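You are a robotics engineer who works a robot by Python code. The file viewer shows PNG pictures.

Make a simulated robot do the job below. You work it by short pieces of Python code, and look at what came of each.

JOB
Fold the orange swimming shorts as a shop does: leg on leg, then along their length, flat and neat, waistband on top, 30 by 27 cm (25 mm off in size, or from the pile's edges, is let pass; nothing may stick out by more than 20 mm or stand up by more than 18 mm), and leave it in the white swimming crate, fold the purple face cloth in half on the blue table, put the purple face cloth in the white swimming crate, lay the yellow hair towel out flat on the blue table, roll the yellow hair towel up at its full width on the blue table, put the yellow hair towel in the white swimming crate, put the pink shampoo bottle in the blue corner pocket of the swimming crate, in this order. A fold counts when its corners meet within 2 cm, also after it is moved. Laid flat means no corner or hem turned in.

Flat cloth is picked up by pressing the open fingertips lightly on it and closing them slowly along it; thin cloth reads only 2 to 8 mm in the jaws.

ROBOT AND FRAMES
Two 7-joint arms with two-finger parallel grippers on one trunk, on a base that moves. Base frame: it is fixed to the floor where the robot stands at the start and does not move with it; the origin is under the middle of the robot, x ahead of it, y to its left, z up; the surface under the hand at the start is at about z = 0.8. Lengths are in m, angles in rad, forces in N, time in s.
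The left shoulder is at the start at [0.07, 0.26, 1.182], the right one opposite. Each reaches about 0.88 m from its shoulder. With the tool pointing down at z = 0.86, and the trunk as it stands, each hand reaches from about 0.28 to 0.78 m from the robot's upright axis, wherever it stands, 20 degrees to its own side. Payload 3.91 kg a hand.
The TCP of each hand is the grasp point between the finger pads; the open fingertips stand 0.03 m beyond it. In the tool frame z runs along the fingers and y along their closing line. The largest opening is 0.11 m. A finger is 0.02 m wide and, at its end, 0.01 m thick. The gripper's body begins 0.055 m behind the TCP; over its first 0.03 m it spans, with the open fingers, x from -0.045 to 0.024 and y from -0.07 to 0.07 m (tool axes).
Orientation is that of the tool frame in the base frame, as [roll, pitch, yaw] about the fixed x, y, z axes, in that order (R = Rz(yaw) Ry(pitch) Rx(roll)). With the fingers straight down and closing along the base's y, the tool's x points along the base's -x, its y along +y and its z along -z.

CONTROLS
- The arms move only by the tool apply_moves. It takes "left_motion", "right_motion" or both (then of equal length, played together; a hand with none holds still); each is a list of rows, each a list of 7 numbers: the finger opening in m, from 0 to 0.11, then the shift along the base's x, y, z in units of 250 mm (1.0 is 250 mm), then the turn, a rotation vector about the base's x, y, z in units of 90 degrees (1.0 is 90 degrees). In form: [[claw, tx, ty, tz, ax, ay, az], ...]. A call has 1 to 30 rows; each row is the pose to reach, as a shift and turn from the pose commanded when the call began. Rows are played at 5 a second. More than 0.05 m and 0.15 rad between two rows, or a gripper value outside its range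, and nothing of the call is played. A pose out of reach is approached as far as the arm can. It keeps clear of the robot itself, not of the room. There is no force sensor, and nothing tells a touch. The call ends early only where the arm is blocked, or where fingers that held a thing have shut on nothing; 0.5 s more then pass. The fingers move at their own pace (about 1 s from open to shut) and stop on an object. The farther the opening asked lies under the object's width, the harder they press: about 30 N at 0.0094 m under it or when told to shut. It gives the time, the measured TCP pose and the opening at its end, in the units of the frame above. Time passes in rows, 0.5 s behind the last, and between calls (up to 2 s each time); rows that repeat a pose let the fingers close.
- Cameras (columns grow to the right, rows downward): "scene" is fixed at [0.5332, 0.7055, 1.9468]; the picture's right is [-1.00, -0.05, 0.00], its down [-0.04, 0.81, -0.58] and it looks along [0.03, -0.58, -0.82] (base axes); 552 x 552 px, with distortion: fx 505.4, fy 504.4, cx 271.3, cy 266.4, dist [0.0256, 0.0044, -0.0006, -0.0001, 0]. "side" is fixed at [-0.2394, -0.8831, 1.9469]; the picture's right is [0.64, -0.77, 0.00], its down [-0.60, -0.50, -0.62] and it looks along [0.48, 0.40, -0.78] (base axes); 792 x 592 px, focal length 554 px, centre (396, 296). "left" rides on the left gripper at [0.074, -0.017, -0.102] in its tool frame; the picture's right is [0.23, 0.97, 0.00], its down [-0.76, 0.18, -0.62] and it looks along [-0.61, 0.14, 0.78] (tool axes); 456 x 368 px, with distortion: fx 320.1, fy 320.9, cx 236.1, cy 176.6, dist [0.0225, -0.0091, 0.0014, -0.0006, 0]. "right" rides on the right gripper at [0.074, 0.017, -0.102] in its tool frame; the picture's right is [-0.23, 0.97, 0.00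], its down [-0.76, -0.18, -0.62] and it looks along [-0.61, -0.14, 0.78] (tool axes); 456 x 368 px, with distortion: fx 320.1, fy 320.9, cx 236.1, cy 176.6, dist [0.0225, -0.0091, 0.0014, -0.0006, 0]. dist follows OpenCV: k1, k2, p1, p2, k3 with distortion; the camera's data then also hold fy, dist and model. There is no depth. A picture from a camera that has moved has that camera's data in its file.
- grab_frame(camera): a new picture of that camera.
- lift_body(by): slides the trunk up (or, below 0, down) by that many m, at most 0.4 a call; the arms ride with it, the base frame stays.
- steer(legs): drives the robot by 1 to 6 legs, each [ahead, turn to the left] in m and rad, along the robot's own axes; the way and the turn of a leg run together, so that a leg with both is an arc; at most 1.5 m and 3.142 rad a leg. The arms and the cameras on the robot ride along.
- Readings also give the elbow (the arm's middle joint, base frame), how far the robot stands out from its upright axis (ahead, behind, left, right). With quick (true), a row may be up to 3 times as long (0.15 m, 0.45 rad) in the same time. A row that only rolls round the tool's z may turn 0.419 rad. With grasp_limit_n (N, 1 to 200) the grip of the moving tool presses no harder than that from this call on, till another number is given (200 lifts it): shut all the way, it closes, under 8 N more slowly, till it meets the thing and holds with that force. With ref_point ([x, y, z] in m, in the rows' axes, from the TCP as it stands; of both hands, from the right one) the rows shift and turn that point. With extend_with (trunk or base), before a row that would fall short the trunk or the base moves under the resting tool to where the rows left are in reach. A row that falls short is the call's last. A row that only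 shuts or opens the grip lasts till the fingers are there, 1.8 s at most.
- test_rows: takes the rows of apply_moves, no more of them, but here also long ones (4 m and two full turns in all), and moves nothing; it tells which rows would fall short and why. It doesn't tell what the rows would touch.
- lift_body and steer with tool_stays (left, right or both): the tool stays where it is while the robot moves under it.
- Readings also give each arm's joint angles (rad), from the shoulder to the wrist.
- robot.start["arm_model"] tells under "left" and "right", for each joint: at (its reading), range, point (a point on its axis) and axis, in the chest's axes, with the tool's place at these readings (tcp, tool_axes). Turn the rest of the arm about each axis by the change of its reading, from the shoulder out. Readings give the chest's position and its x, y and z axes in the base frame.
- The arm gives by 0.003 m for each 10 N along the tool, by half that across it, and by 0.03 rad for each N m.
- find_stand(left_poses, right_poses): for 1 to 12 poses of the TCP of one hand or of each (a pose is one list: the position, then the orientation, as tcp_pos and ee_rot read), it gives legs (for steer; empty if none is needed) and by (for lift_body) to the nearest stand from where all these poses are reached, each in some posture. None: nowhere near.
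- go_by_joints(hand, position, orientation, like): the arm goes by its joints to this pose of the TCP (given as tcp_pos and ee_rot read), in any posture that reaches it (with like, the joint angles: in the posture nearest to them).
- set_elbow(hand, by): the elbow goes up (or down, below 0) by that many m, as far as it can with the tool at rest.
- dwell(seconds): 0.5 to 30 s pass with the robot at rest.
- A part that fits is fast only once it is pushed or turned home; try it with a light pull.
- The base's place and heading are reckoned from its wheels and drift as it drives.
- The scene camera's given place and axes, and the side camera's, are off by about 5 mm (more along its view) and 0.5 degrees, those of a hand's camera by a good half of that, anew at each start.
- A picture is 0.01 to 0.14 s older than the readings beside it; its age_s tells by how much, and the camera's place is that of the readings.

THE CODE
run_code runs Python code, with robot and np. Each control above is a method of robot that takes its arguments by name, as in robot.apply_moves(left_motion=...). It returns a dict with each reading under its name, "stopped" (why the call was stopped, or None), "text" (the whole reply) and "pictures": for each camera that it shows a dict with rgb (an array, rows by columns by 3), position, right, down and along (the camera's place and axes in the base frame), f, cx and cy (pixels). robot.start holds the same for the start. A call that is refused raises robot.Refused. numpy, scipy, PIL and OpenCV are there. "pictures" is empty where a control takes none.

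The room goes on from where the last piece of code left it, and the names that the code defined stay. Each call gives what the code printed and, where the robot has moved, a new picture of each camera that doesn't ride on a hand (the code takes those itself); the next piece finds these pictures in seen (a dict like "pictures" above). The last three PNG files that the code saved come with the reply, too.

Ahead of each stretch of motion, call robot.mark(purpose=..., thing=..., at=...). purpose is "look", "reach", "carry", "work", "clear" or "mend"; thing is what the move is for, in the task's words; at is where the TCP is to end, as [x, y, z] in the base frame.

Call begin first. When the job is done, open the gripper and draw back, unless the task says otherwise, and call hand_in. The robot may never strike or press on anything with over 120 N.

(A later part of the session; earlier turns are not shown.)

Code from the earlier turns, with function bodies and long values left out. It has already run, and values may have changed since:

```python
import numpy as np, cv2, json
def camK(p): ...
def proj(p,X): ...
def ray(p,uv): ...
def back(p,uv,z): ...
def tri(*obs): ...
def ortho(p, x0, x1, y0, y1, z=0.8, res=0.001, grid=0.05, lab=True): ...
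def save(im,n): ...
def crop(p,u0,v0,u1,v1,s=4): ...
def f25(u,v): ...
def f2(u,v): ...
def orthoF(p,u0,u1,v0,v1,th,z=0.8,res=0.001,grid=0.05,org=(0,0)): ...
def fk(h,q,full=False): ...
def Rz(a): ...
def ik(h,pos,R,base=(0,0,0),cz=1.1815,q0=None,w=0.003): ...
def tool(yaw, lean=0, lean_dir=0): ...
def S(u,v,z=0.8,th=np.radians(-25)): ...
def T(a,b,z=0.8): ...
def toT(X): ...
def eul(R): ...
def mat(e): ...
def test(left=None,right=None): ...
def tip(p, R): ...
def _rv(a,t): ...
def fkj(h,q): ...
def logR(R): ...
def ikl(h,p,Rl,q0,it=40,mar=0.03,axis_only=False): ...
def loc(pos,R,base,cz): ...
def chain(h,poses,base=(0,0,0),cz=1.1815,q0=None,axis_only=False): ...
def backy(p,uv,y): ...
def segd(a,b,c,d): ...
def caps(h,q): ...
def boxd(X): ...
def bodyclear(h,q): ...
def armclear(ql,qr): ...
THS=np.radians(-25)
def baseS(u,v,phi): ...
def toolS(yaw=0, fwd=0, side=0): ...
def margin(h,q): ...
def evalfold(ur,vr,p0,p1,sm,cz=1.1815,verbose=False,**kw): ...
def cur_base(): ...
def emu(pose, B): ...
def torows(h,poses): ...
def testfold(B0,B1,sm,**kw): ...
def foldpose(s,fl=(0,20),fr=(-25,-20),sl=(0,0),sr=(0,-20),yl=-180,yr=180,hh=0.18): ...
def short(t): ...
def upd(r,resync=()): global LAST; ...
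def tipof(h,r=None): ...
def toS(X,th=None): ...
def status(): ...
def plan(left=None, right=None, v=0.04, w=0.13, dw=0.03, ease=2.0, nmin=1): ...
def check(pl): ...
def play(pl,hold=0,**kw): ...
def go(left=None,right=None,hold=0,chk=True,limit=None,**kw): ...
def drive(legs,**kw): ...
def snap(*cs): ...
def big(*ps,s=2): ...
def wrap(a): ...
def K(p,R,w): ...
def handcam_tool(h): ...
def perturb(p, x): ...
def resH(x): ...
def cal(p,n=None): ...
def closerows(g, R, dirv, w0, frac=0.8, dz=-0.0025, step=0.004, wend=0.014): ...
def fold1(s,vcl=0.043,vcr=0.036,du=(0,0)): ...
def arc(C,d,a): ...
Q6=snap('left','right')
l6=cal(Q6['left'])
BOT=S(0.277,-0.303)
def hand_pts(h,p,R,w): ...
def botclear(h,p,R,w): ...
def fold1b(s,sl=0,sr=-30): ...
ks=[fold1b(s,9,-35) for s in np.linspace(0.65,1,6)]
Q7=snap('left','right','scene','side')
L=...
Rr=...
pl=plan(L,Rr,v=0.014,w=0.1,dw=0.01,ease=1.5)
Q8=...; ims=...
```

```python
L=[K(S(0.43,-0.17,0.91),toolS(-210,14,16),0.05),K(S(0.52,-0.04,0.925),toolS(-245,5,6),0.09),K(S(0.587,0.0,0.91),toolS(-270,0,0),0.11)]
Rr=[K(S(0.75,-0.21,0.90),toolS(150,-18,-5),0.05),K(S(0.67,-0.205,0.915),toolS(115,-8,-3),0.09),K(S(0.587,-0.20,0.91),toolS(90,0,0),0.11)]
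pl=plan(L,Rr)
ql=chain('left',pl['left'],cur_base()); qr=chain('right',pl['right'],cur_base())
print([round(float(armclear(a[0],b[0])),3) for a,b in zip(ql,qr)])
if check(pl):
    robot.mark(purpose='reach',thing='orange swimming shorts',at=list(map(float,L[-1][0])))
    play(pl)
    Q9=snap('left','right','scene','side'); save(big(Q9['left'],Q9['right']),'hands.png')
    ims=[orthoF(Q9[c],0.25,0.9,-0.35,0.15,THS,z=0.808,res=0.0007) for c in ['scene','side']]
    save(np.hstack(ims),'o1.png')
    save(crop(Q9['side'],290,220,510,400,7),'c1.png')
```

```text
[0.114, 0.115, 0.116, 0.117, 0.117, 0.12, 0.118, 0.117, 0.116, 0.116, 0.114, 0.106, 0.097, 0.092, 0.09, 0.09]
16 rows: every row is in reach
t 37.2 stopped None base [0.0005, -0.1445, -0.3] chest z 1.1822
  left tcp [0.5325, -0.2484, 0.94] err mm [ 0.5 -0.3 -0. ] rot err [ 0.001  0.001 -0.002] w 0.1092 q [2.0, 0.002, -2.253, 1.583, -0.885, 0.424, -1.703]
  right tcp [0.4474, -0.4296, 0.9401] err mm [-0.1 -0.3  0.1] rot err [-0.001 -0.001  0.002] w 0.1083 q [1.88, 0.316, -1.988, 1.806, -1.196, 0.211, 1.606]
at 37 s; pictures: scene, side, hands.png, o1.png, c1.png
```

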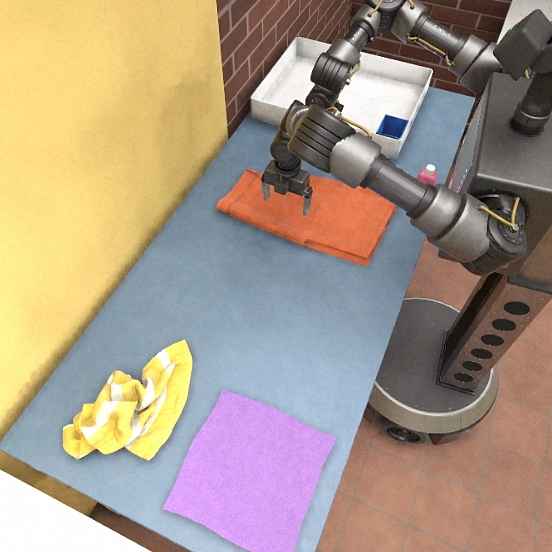

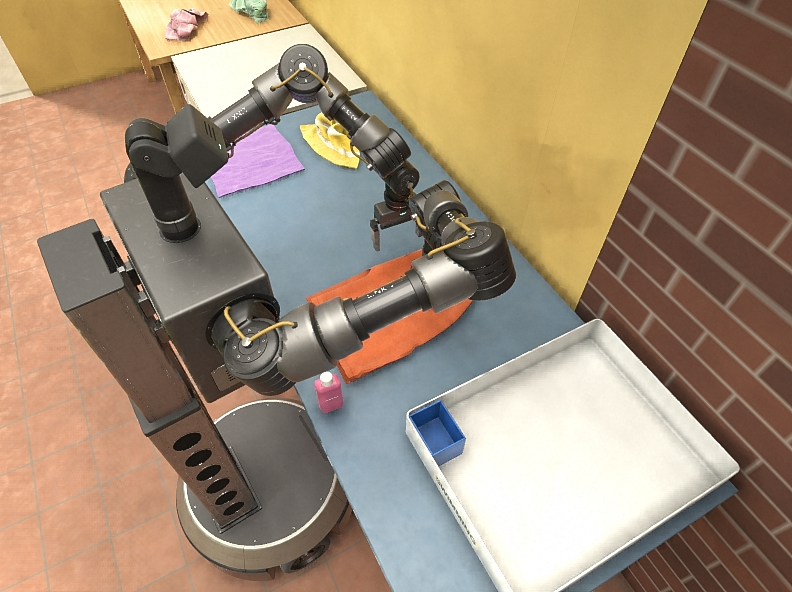

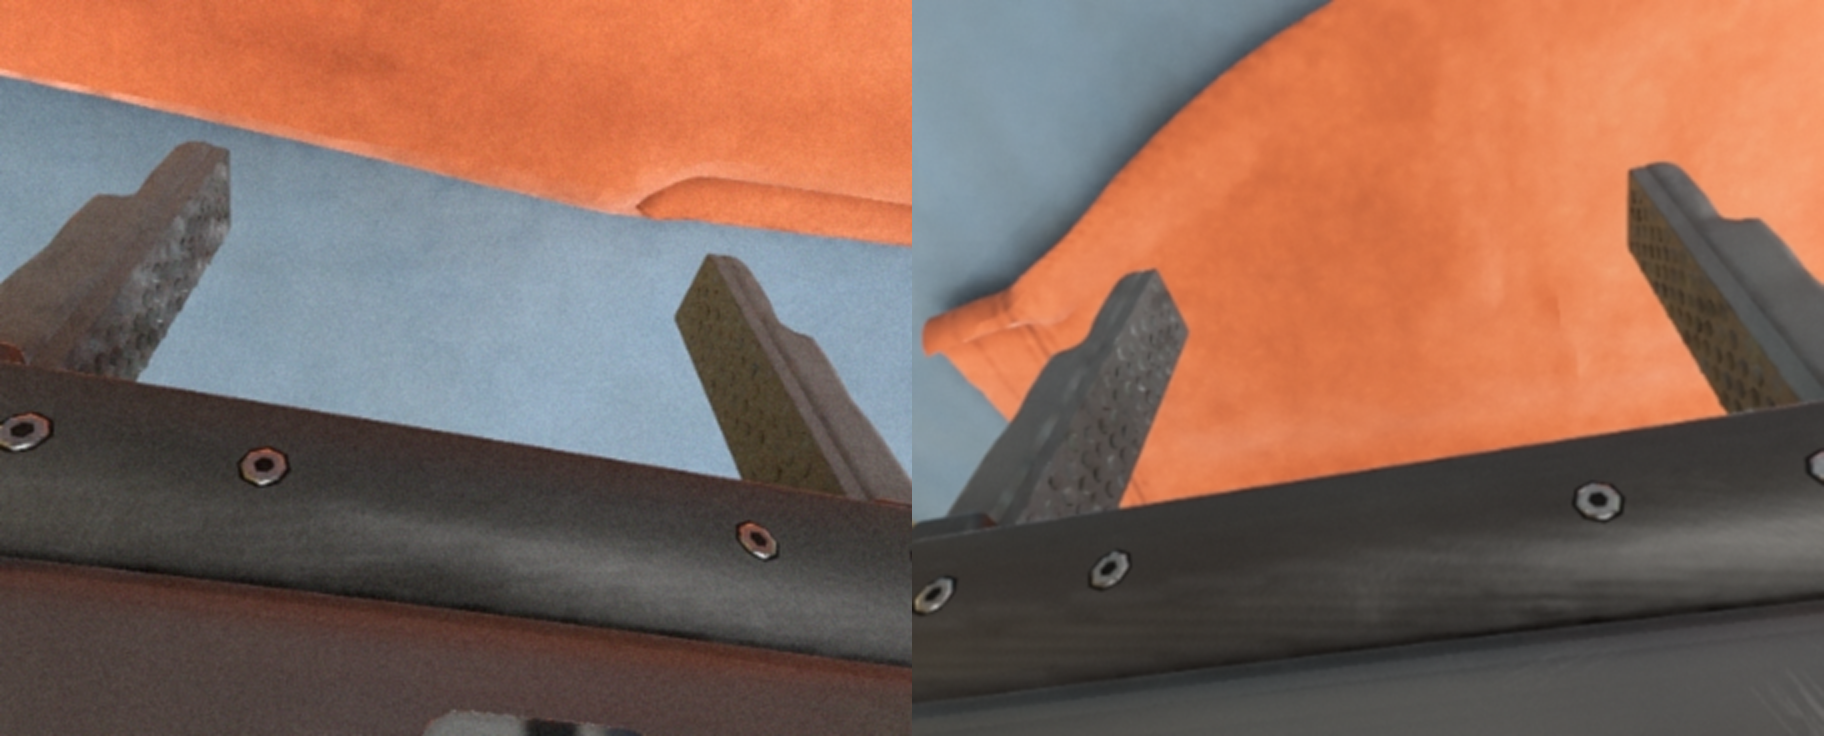

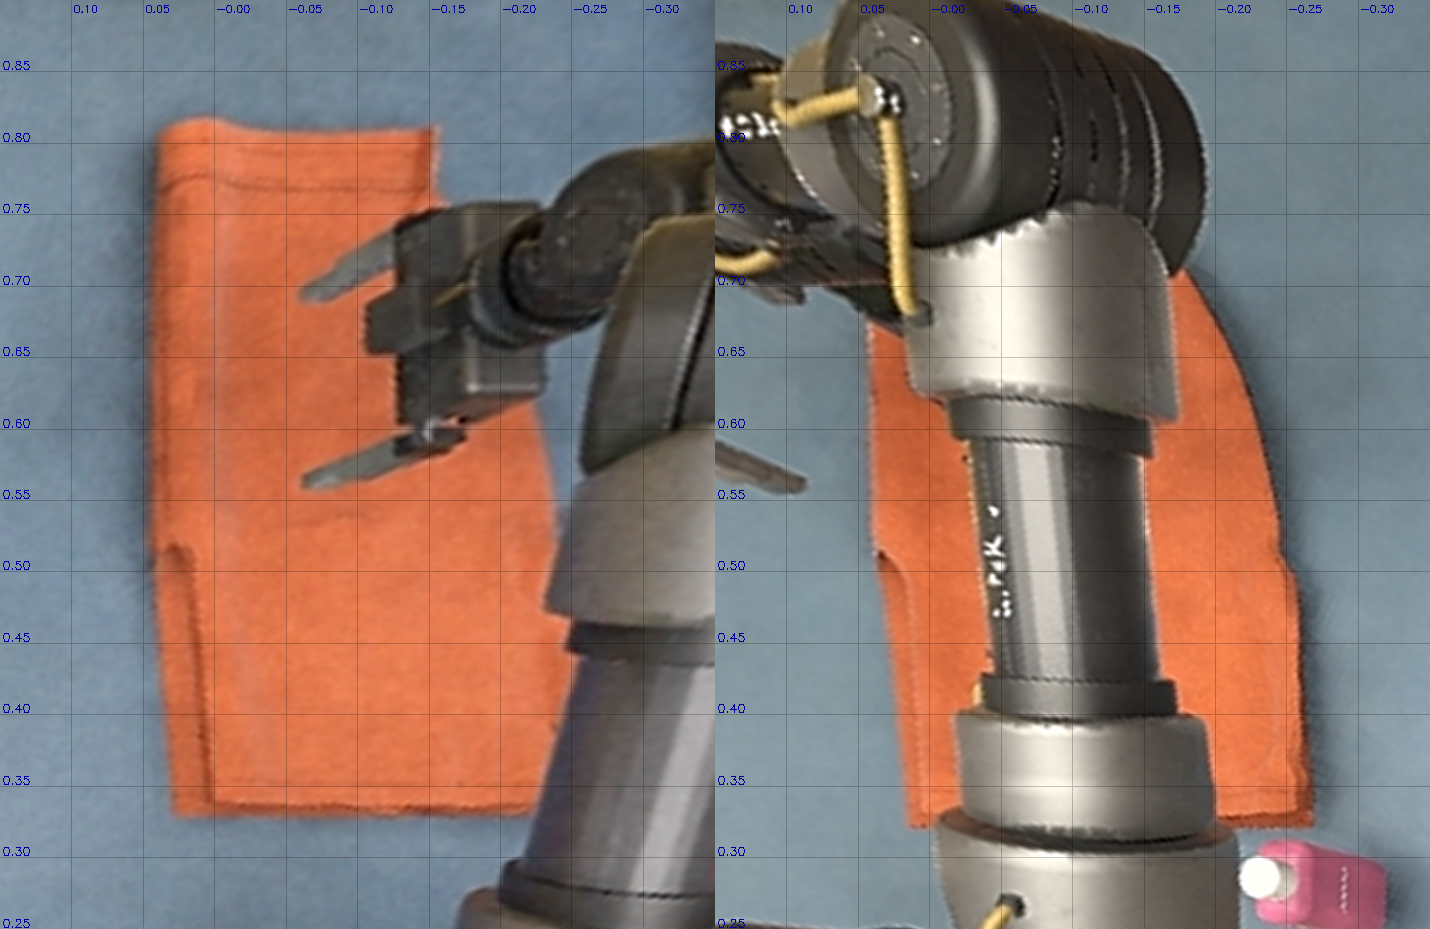

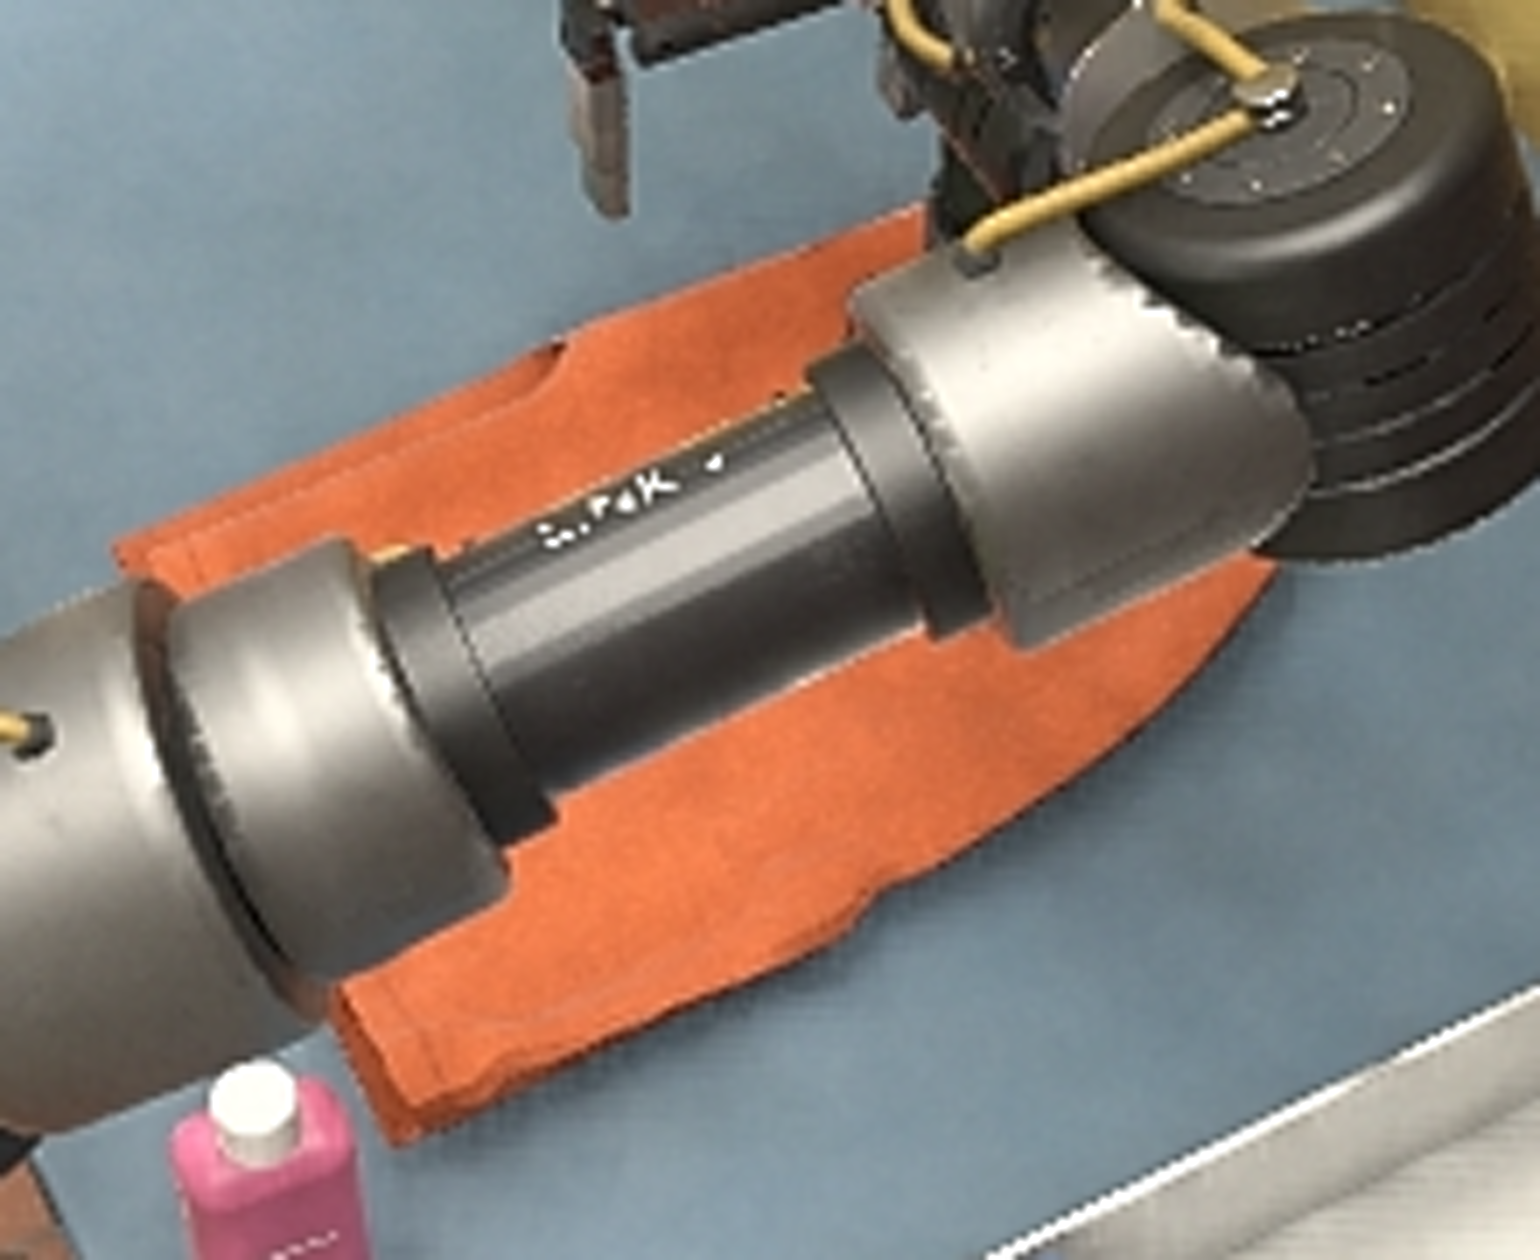

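```python
l9=cal(Q9['left']); r9=cal(Q9['right'])
ims=[orthoF(c,0.35,0.85,-0.32,0.12,THS,z=0.808,res=0.0006,grid=0.02) for c in [l9,r9]]
save(np.hstack(ims),'o1.png')
l8=cal(Q8['left']); r8=cal(Q8['right'])
X,r=tri((l9,f2(638,207)),(Q9['side'],[290+565/7,220+342/7])); print('crotch',toS(X),r)
X,r=tri((r9,f2(925-912,322)),(r8,f2(1285-912,191))); print('waist corner',toS(X),r)
print('hem',toS(back(cal(Q7['left']),[f2(5,240),f2(380,272)],0.805)))
```

```text
crotch [0.514 0.024 0.815] [0.0027955098183881613, 0.002795509818388064]
waist corner [ 0.803 -0.161  0.815] [0.00021703322552315808, 0.0002170332255232053]
hem [[ 0.317 -0.13   0.805]
 [ 0.32  -0.219  0.805]]
at 37 s; pictures: o1.png
```

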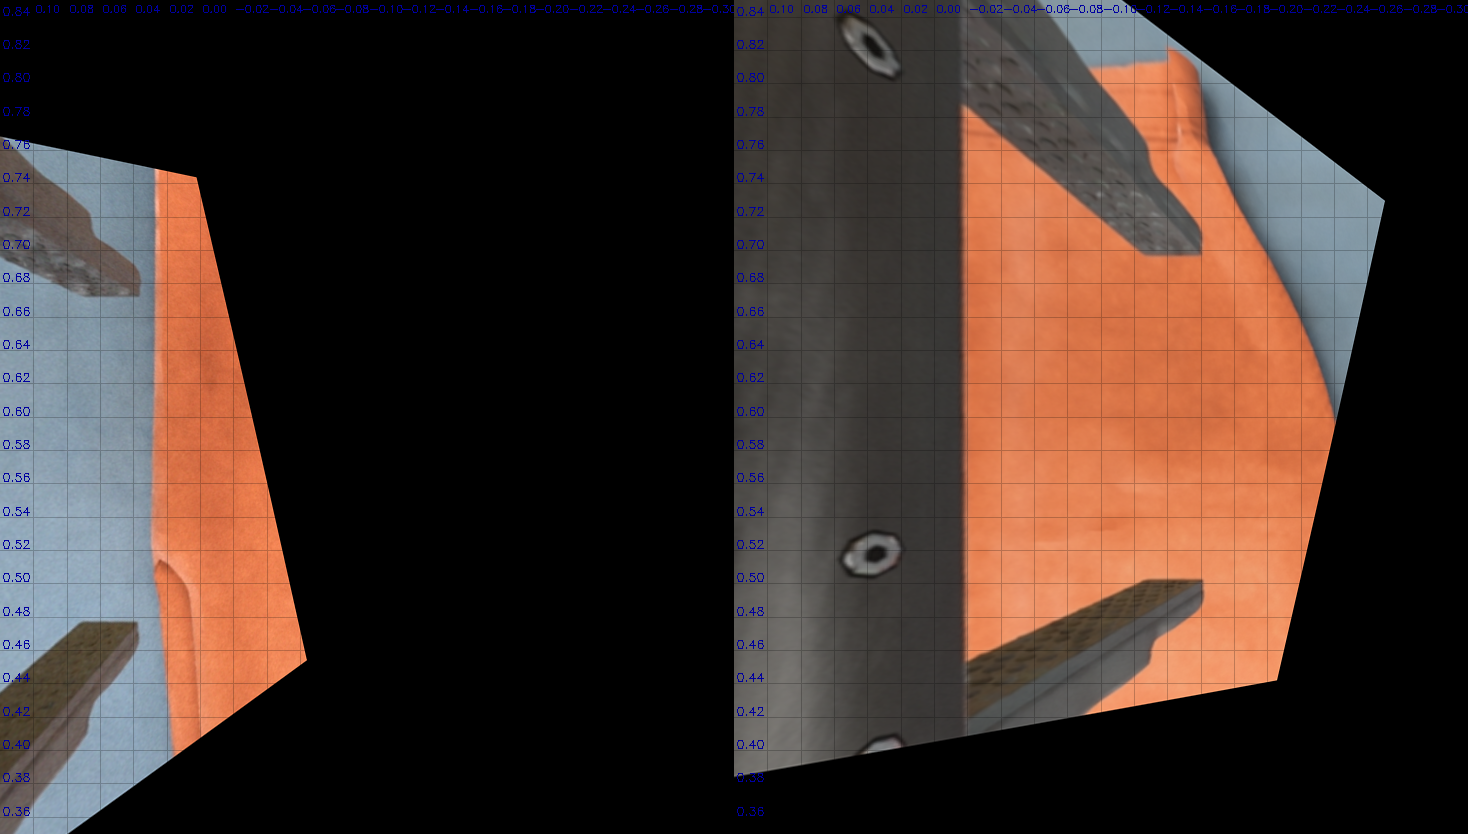

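```python
RL=toolS(-270); RR=toolS(90)
gl=np.array([0.584,-0.008,0.8055]); gr=np.array([0.583,-0.203,0.8055])
robot.mark(purpose='reach',thing='orange swimming shorts',at=list(map(float,tip(S(*gl),RL))))
ok=go([K(S(*(gl+[0,0,0.025])),RL,0.1),K(S(*gl),RL,0.1)],[K(S(*(gr+[0,0,0.025])),RR,0.1),K(S(*gr),RR,0.1)],v=0.02,ease=2.5)
Q10=snap('left','right')
if ok:
    ws=list(np.arange(0.095,0.029,-0.005))
    play({'left':[K(S(*gl),RL,w) for w in ws],'right':[K(S(*gr),RR,w) for w in ws]})
Q11=snap('left','right'); save(np.vstack([big(Q10['left'],Q10['right']),big(Q11['left'],Q11['right'])]),'hands.png')
```

```text
8 rows: every row is in reach
t 39.6 stopped None base [0.0005, -0.1445, -0.3] chest z 1.1813
  left tcp [0.5259, -0.254, 0.8358] err mm [-0.   0.1  0.3] rot err [ 0.002  0.003 -0.002] w 0.0983 q [1.744, -0.016, -2.218, 1.473, -0.937, 0.236, -1.777]
  right tcp [0.4424, -0.4303, 0.8361] err mm [-0.2  0.1  0.6] rot err [0.    0.    0.003] w 0.1002 q [1.682, 0.293, -2.065, 1.731, -1.1, 0.035, 1.555]
t 64.4 stopped None base [0.0005, -0.1445, -0.3] chest z 1.1813
  left tcp [0.5253, -0.2544, 0.8357] err mm [-0.6 -0.3  0.2] rot err [0.002 0.003 0.   ] w 0.0303 q [1.744, -0.016, -2.217, 1.475, -0.941, 0.234, -1.773]
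  right tcp [0.442, -0.4306, 0.8362] err mm [-0.6 -0.2  0.7] rot err [0.003 0.002 0.003] w 0.0281 q [1.681, 0.297, -2.063, 1.731, -1.1, 0.037, 1.553]
at 64 s; pictures: scene, side, hands.png
```

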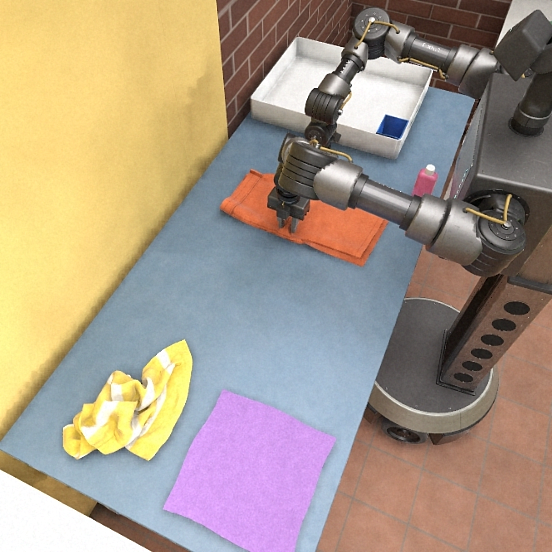

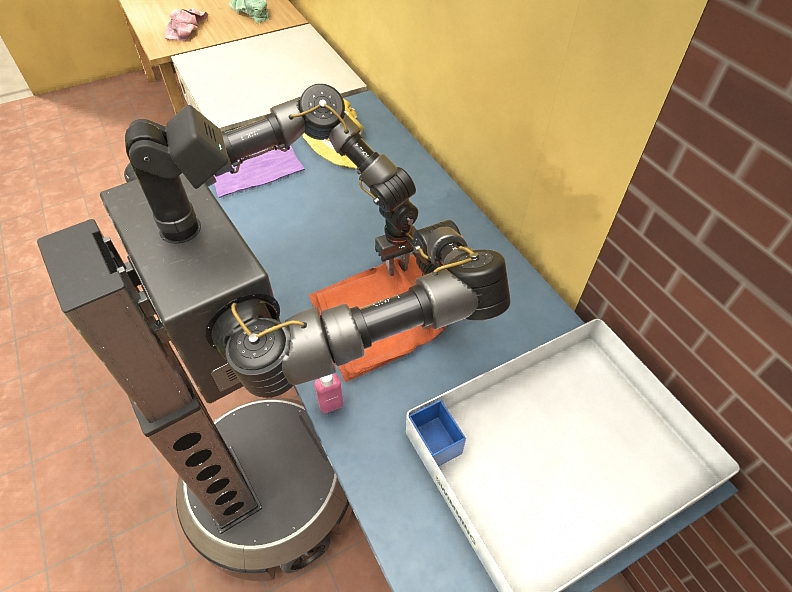

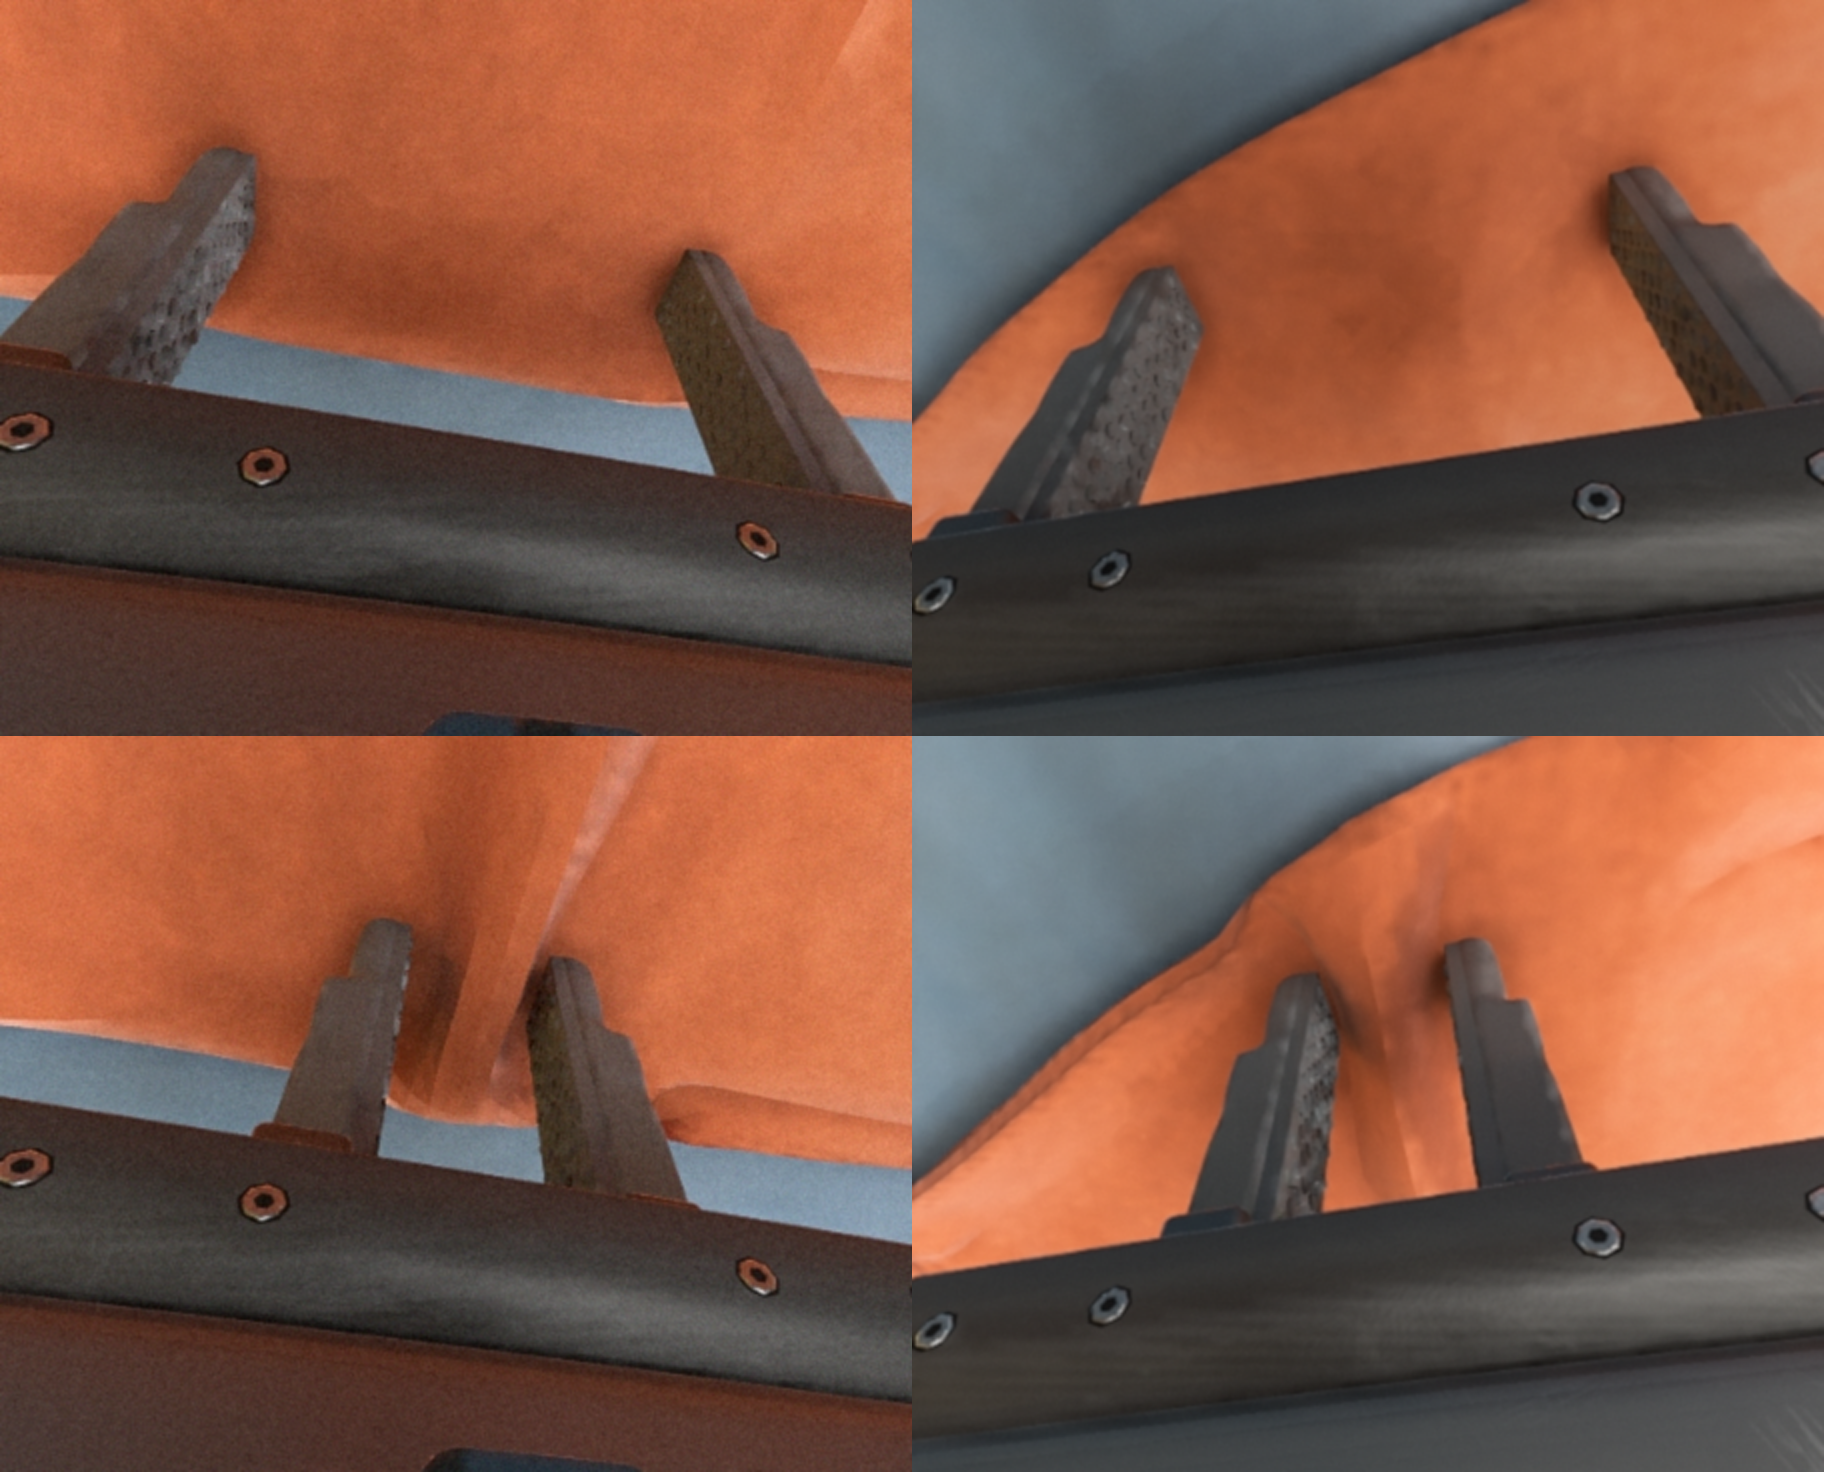

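```python
Q11.update(snap('scene','side'))
ims=[orthoF(q[c],0.28,0.85,-0.32,0.1,THS,z=0.808,res=0.0009,grid=0.02) for c in ['scene','side'] for q in (Q9,Q11)]
save(np.hstack(ims),'o1.png')
save(np.vstack([crop(Q11['scene'],205,160,400,280,8)]),'c1.png')
save(np.vstack([crop(Q11['side'],295,240,490,390,8)]),'c2.png')
```

```text
at 64 s; pictures: o1.png, c1.png, c2.png
```

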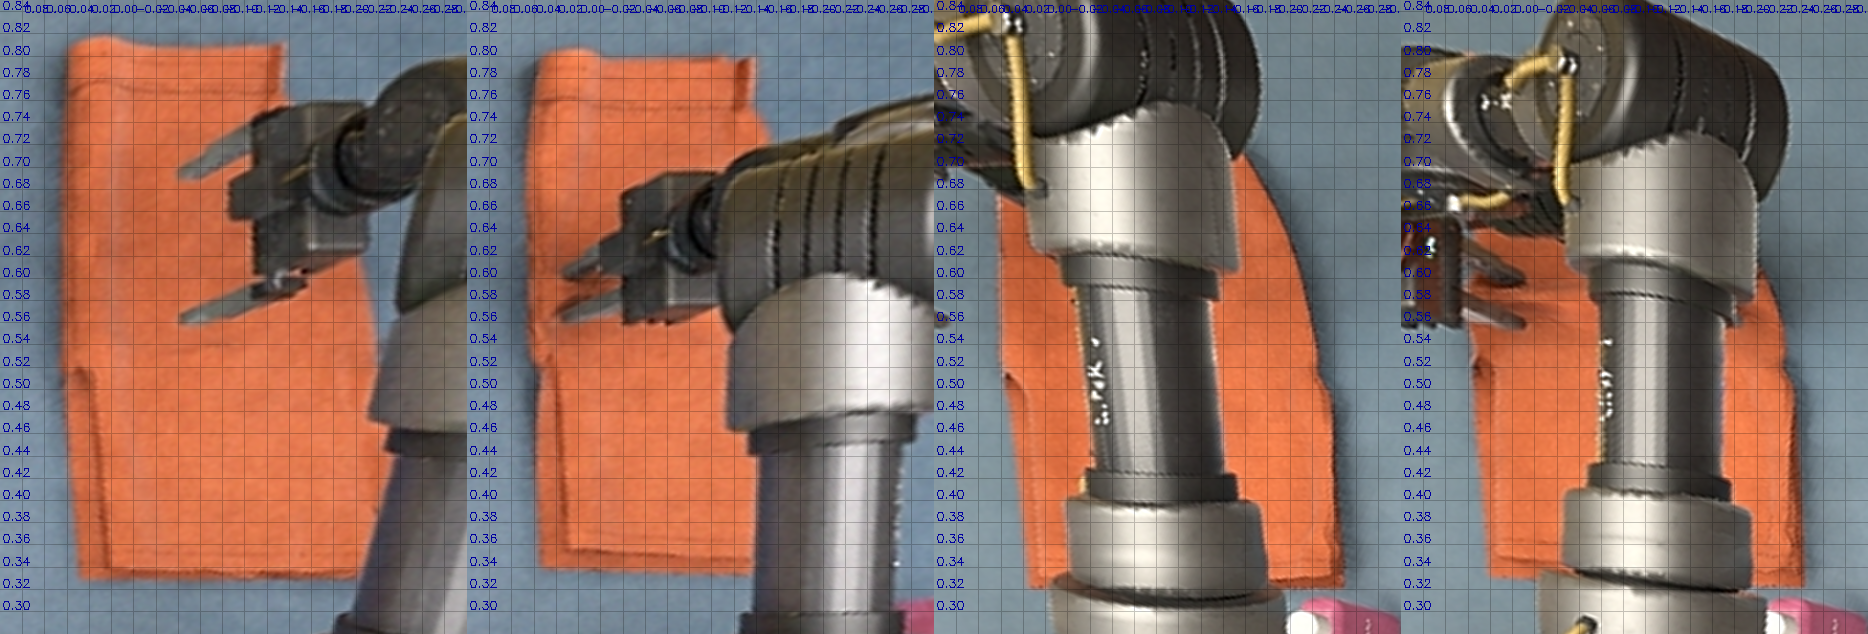

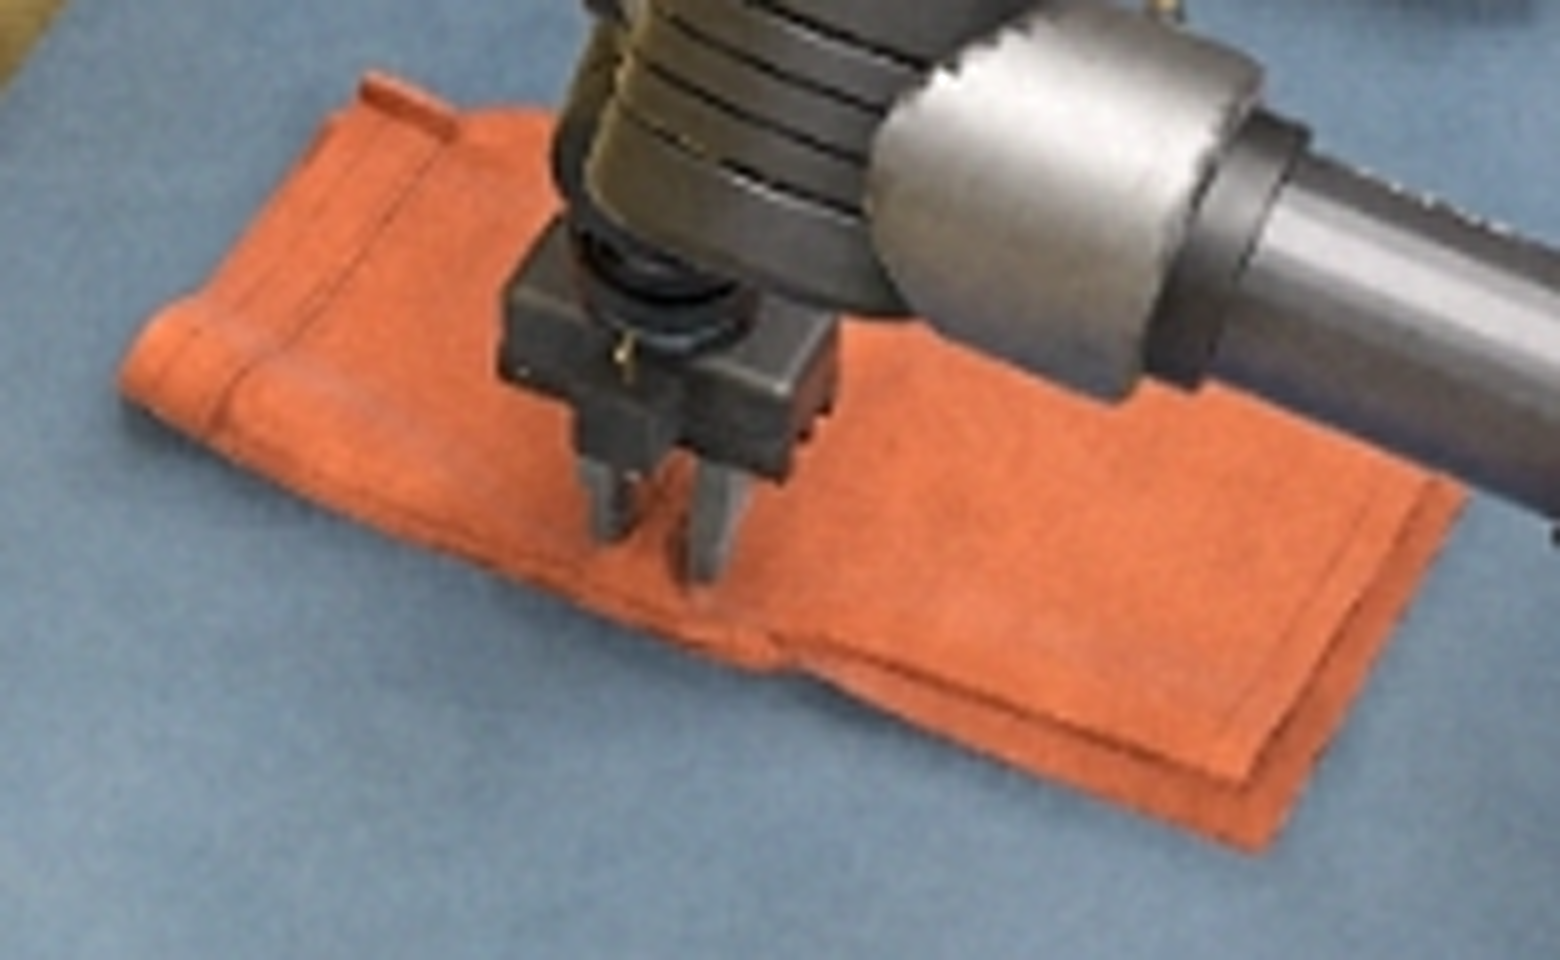

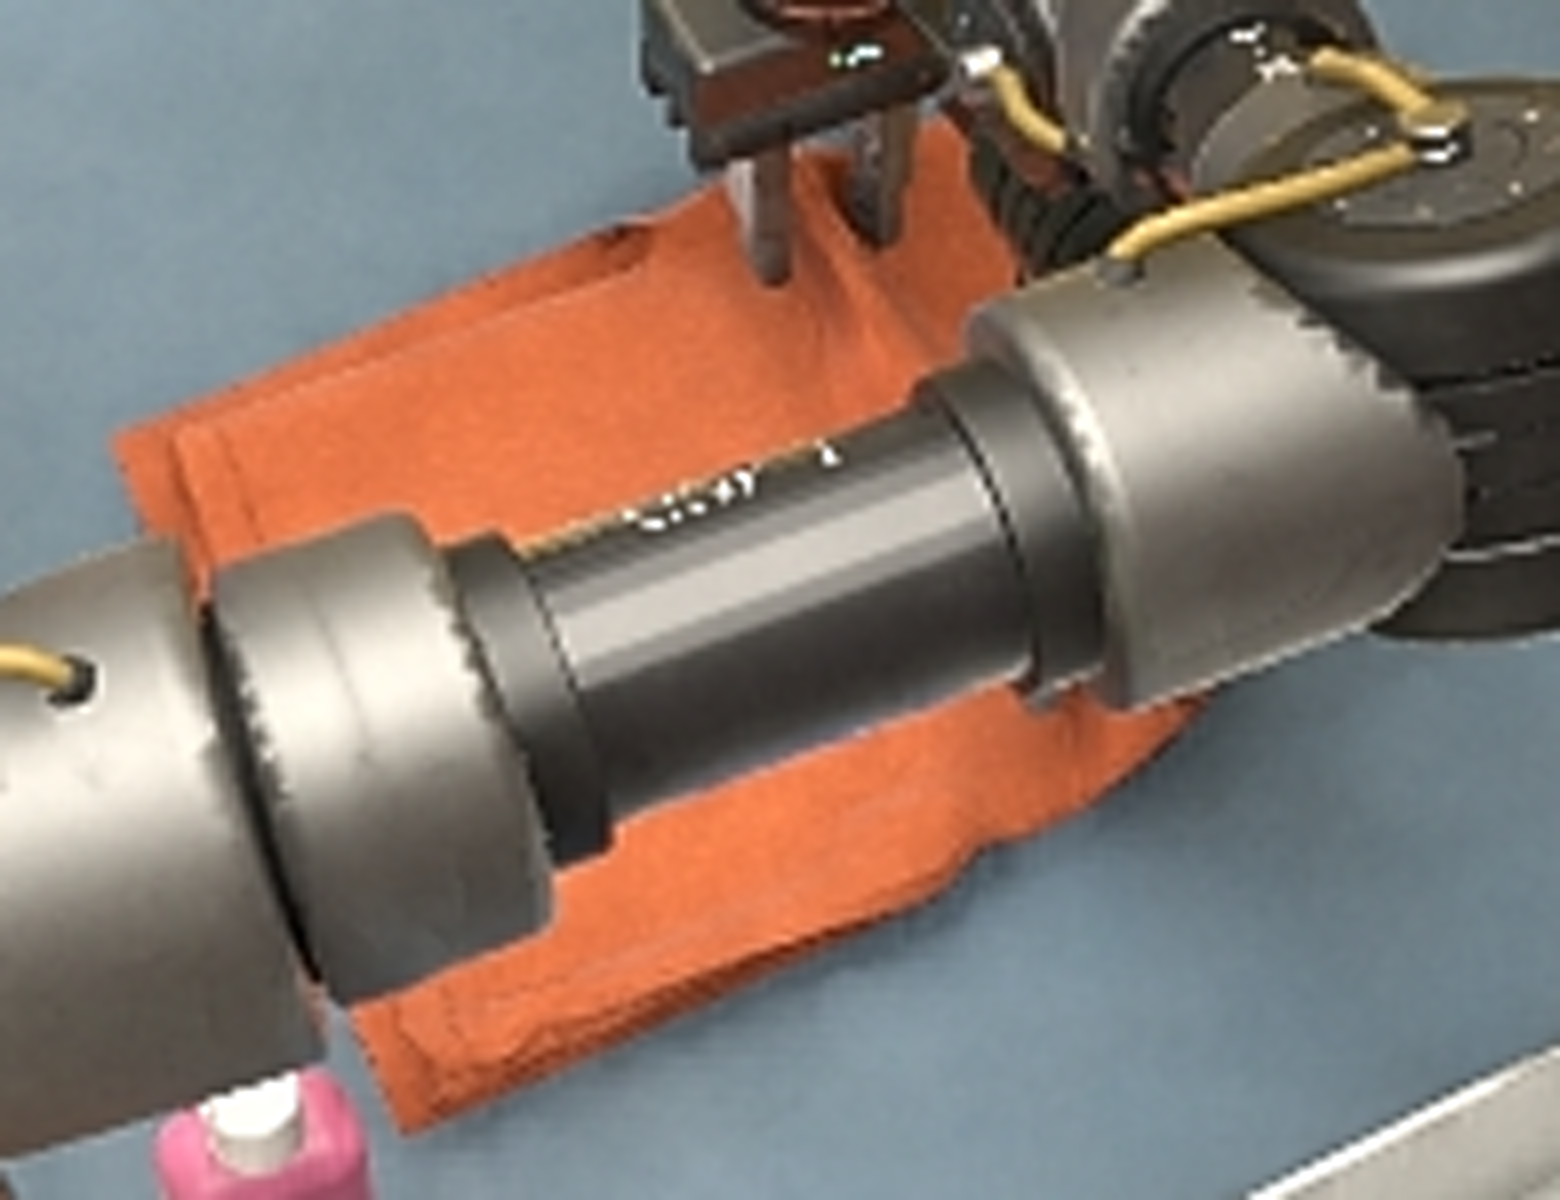

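```python
robot.mark(purpose='mend',thing='orange swimming shorts',at=list(map(float,tip(S(*gl),RL))))
ws=np.arange(0.04,0.1101,0.01); zs=np.linspace(0,0.0012,len(ws))
rows=[(w,z) for w,z in zip(ws,zs)]+[(0.11,-0.002),(0.11,-0.0045)]
play({'left':[K(S(*(gl+[0,0,z])),RL,w) for w,z in rows],'right':[K(S(*(gr+[0,0,z])),RR,w) for w,z in rows]})
Q12=snap('left','right','scene','side'); save(big(Q12['left'],Q12['right']),'hands.png')
ims=[orthoF(q[c],0.28,0.85,-0.32,0.1,THS,z=0.808,res=0.0009,grid=0.02) for c in ['scene','side'] for q in (Q9,Q12)]
save(np.hstack(ims),'o1.png')
```

```text
t 77.7 stopped None base [0.0005, -0.1445, -0.3] chest z 1.1816
  left tcp [0.5258, -0.2543, 0.8346] err mm [-0.1 -0.2  3.6] rot err [ 0.001 -0.002  0.002] w 0.1098 q [1.738, -0.017, -2.218, 1.468, -0.939, 0.229, -1.775]
  right tcp [0.4423, -0.4306, 0.8344] err mm [-0.3 -0.2  3.4] rot err [ 0.004 -0.     0.003] w 0.1096 q [1.674, 0.297, -2.063, 1.724, -1.098, 0.033, 1.546]
at 78 s; pictures: scene, side, hands.png, o1.png
```

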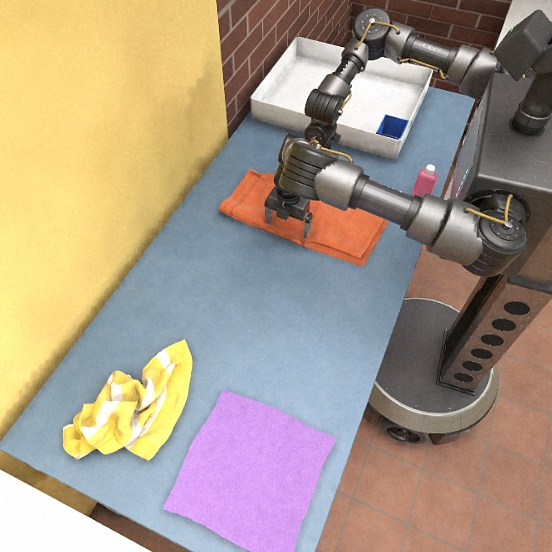

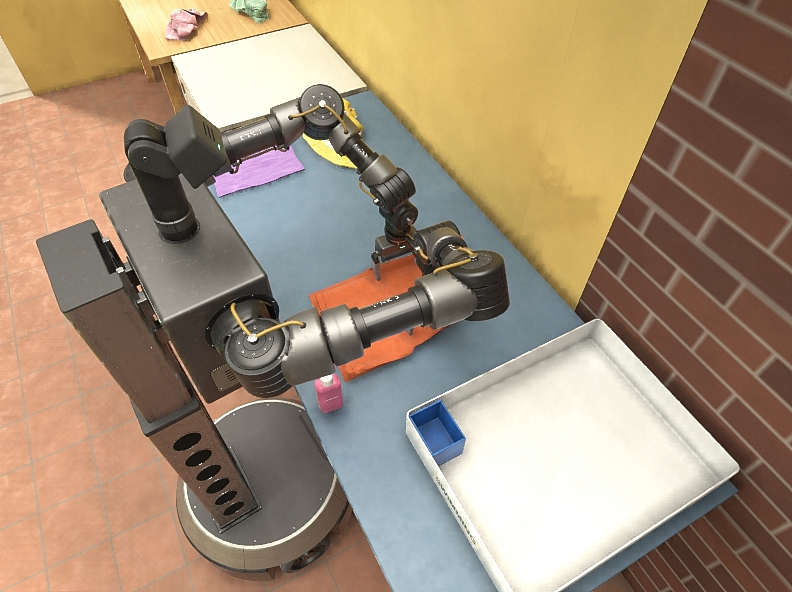

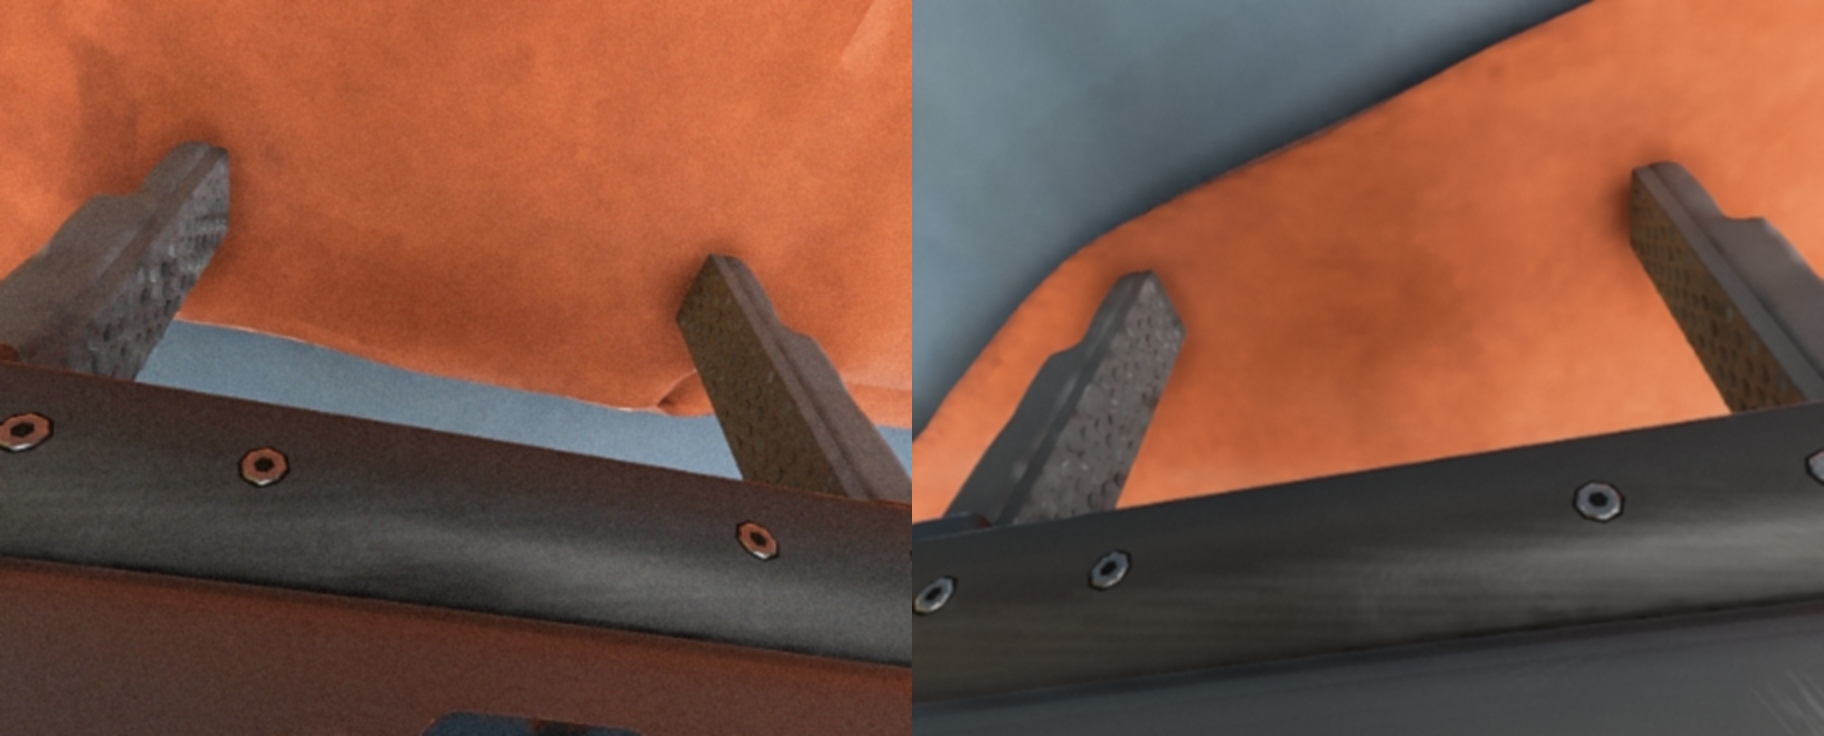

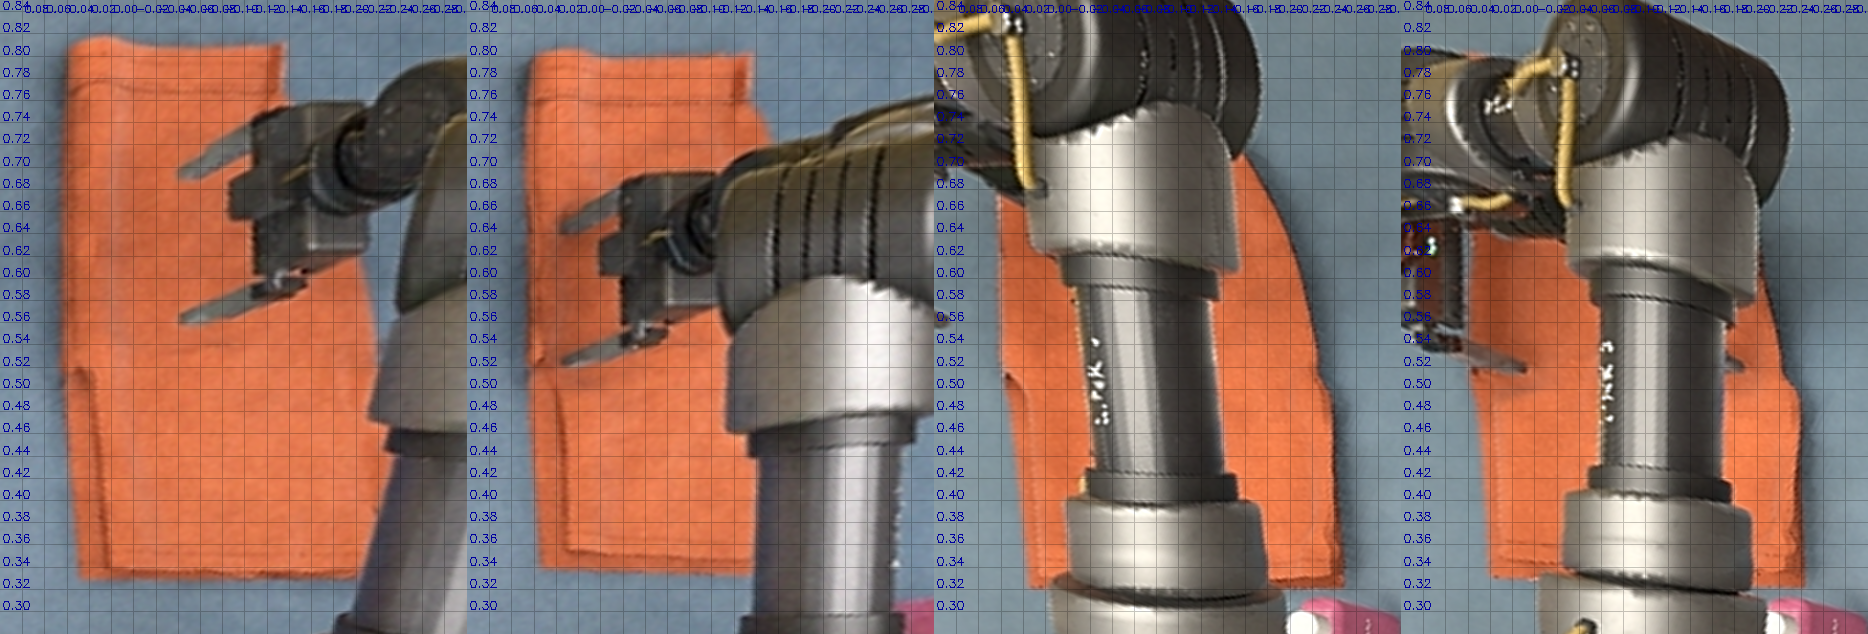

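```python
robot.mark(purpose='work',thing='orange swimming shorts',at=list(map(float,tip(S(*gl),RL))))
ws=np.arange(0.104,0.04,-0.006)
sh=[np.array([-0.0013*(i+1),0,-0.0045]) for i in range(len(ws))]
play({'left':[K(S(*(gl+d)),RL,w) for w,d in zip(ws,sh)],'right':[K(S(*(gr+d)),RR,w) for w,d in zip(ws,sh)]})
Q13=snap('left','right','scene','side'); save(big(Q13['left'],Q13['right']),'hands.png')
ims=[orthoF(q[c],0.28,0.85,-0.32,0.1,THS,z=0.808,res=0.0009,grid=0.02) for c in ['scene','side'] for q in (Q12,Q13)]
save(np.hstack(ims),'o1.png')
```

```text
t 80.3 stopped None base [0.0006, -0.1445, -0.298] chest z 1.1813
  left tcp [0.5141, -0.2489, 0.8348] err mm [ 1.2 -0.9  3.8] rot err [-0.006 -0.003  0.005] w 0.0442 q [1.744, 0.005, -2.203, 1.541, -0.939, 0.185, -1.735]
  right tcp [0.431, -0.4245, 0.8347] err mm [ 1.4 -0.2  3.7] rot err [ 0.002 -0.     0.002] w 0.0437 q [1.674, 0.302, -2.053, 1.778, -1.108, 0.007, 1.595]
at 80 s; pictures: scene, side, hands.png, o1.png
```

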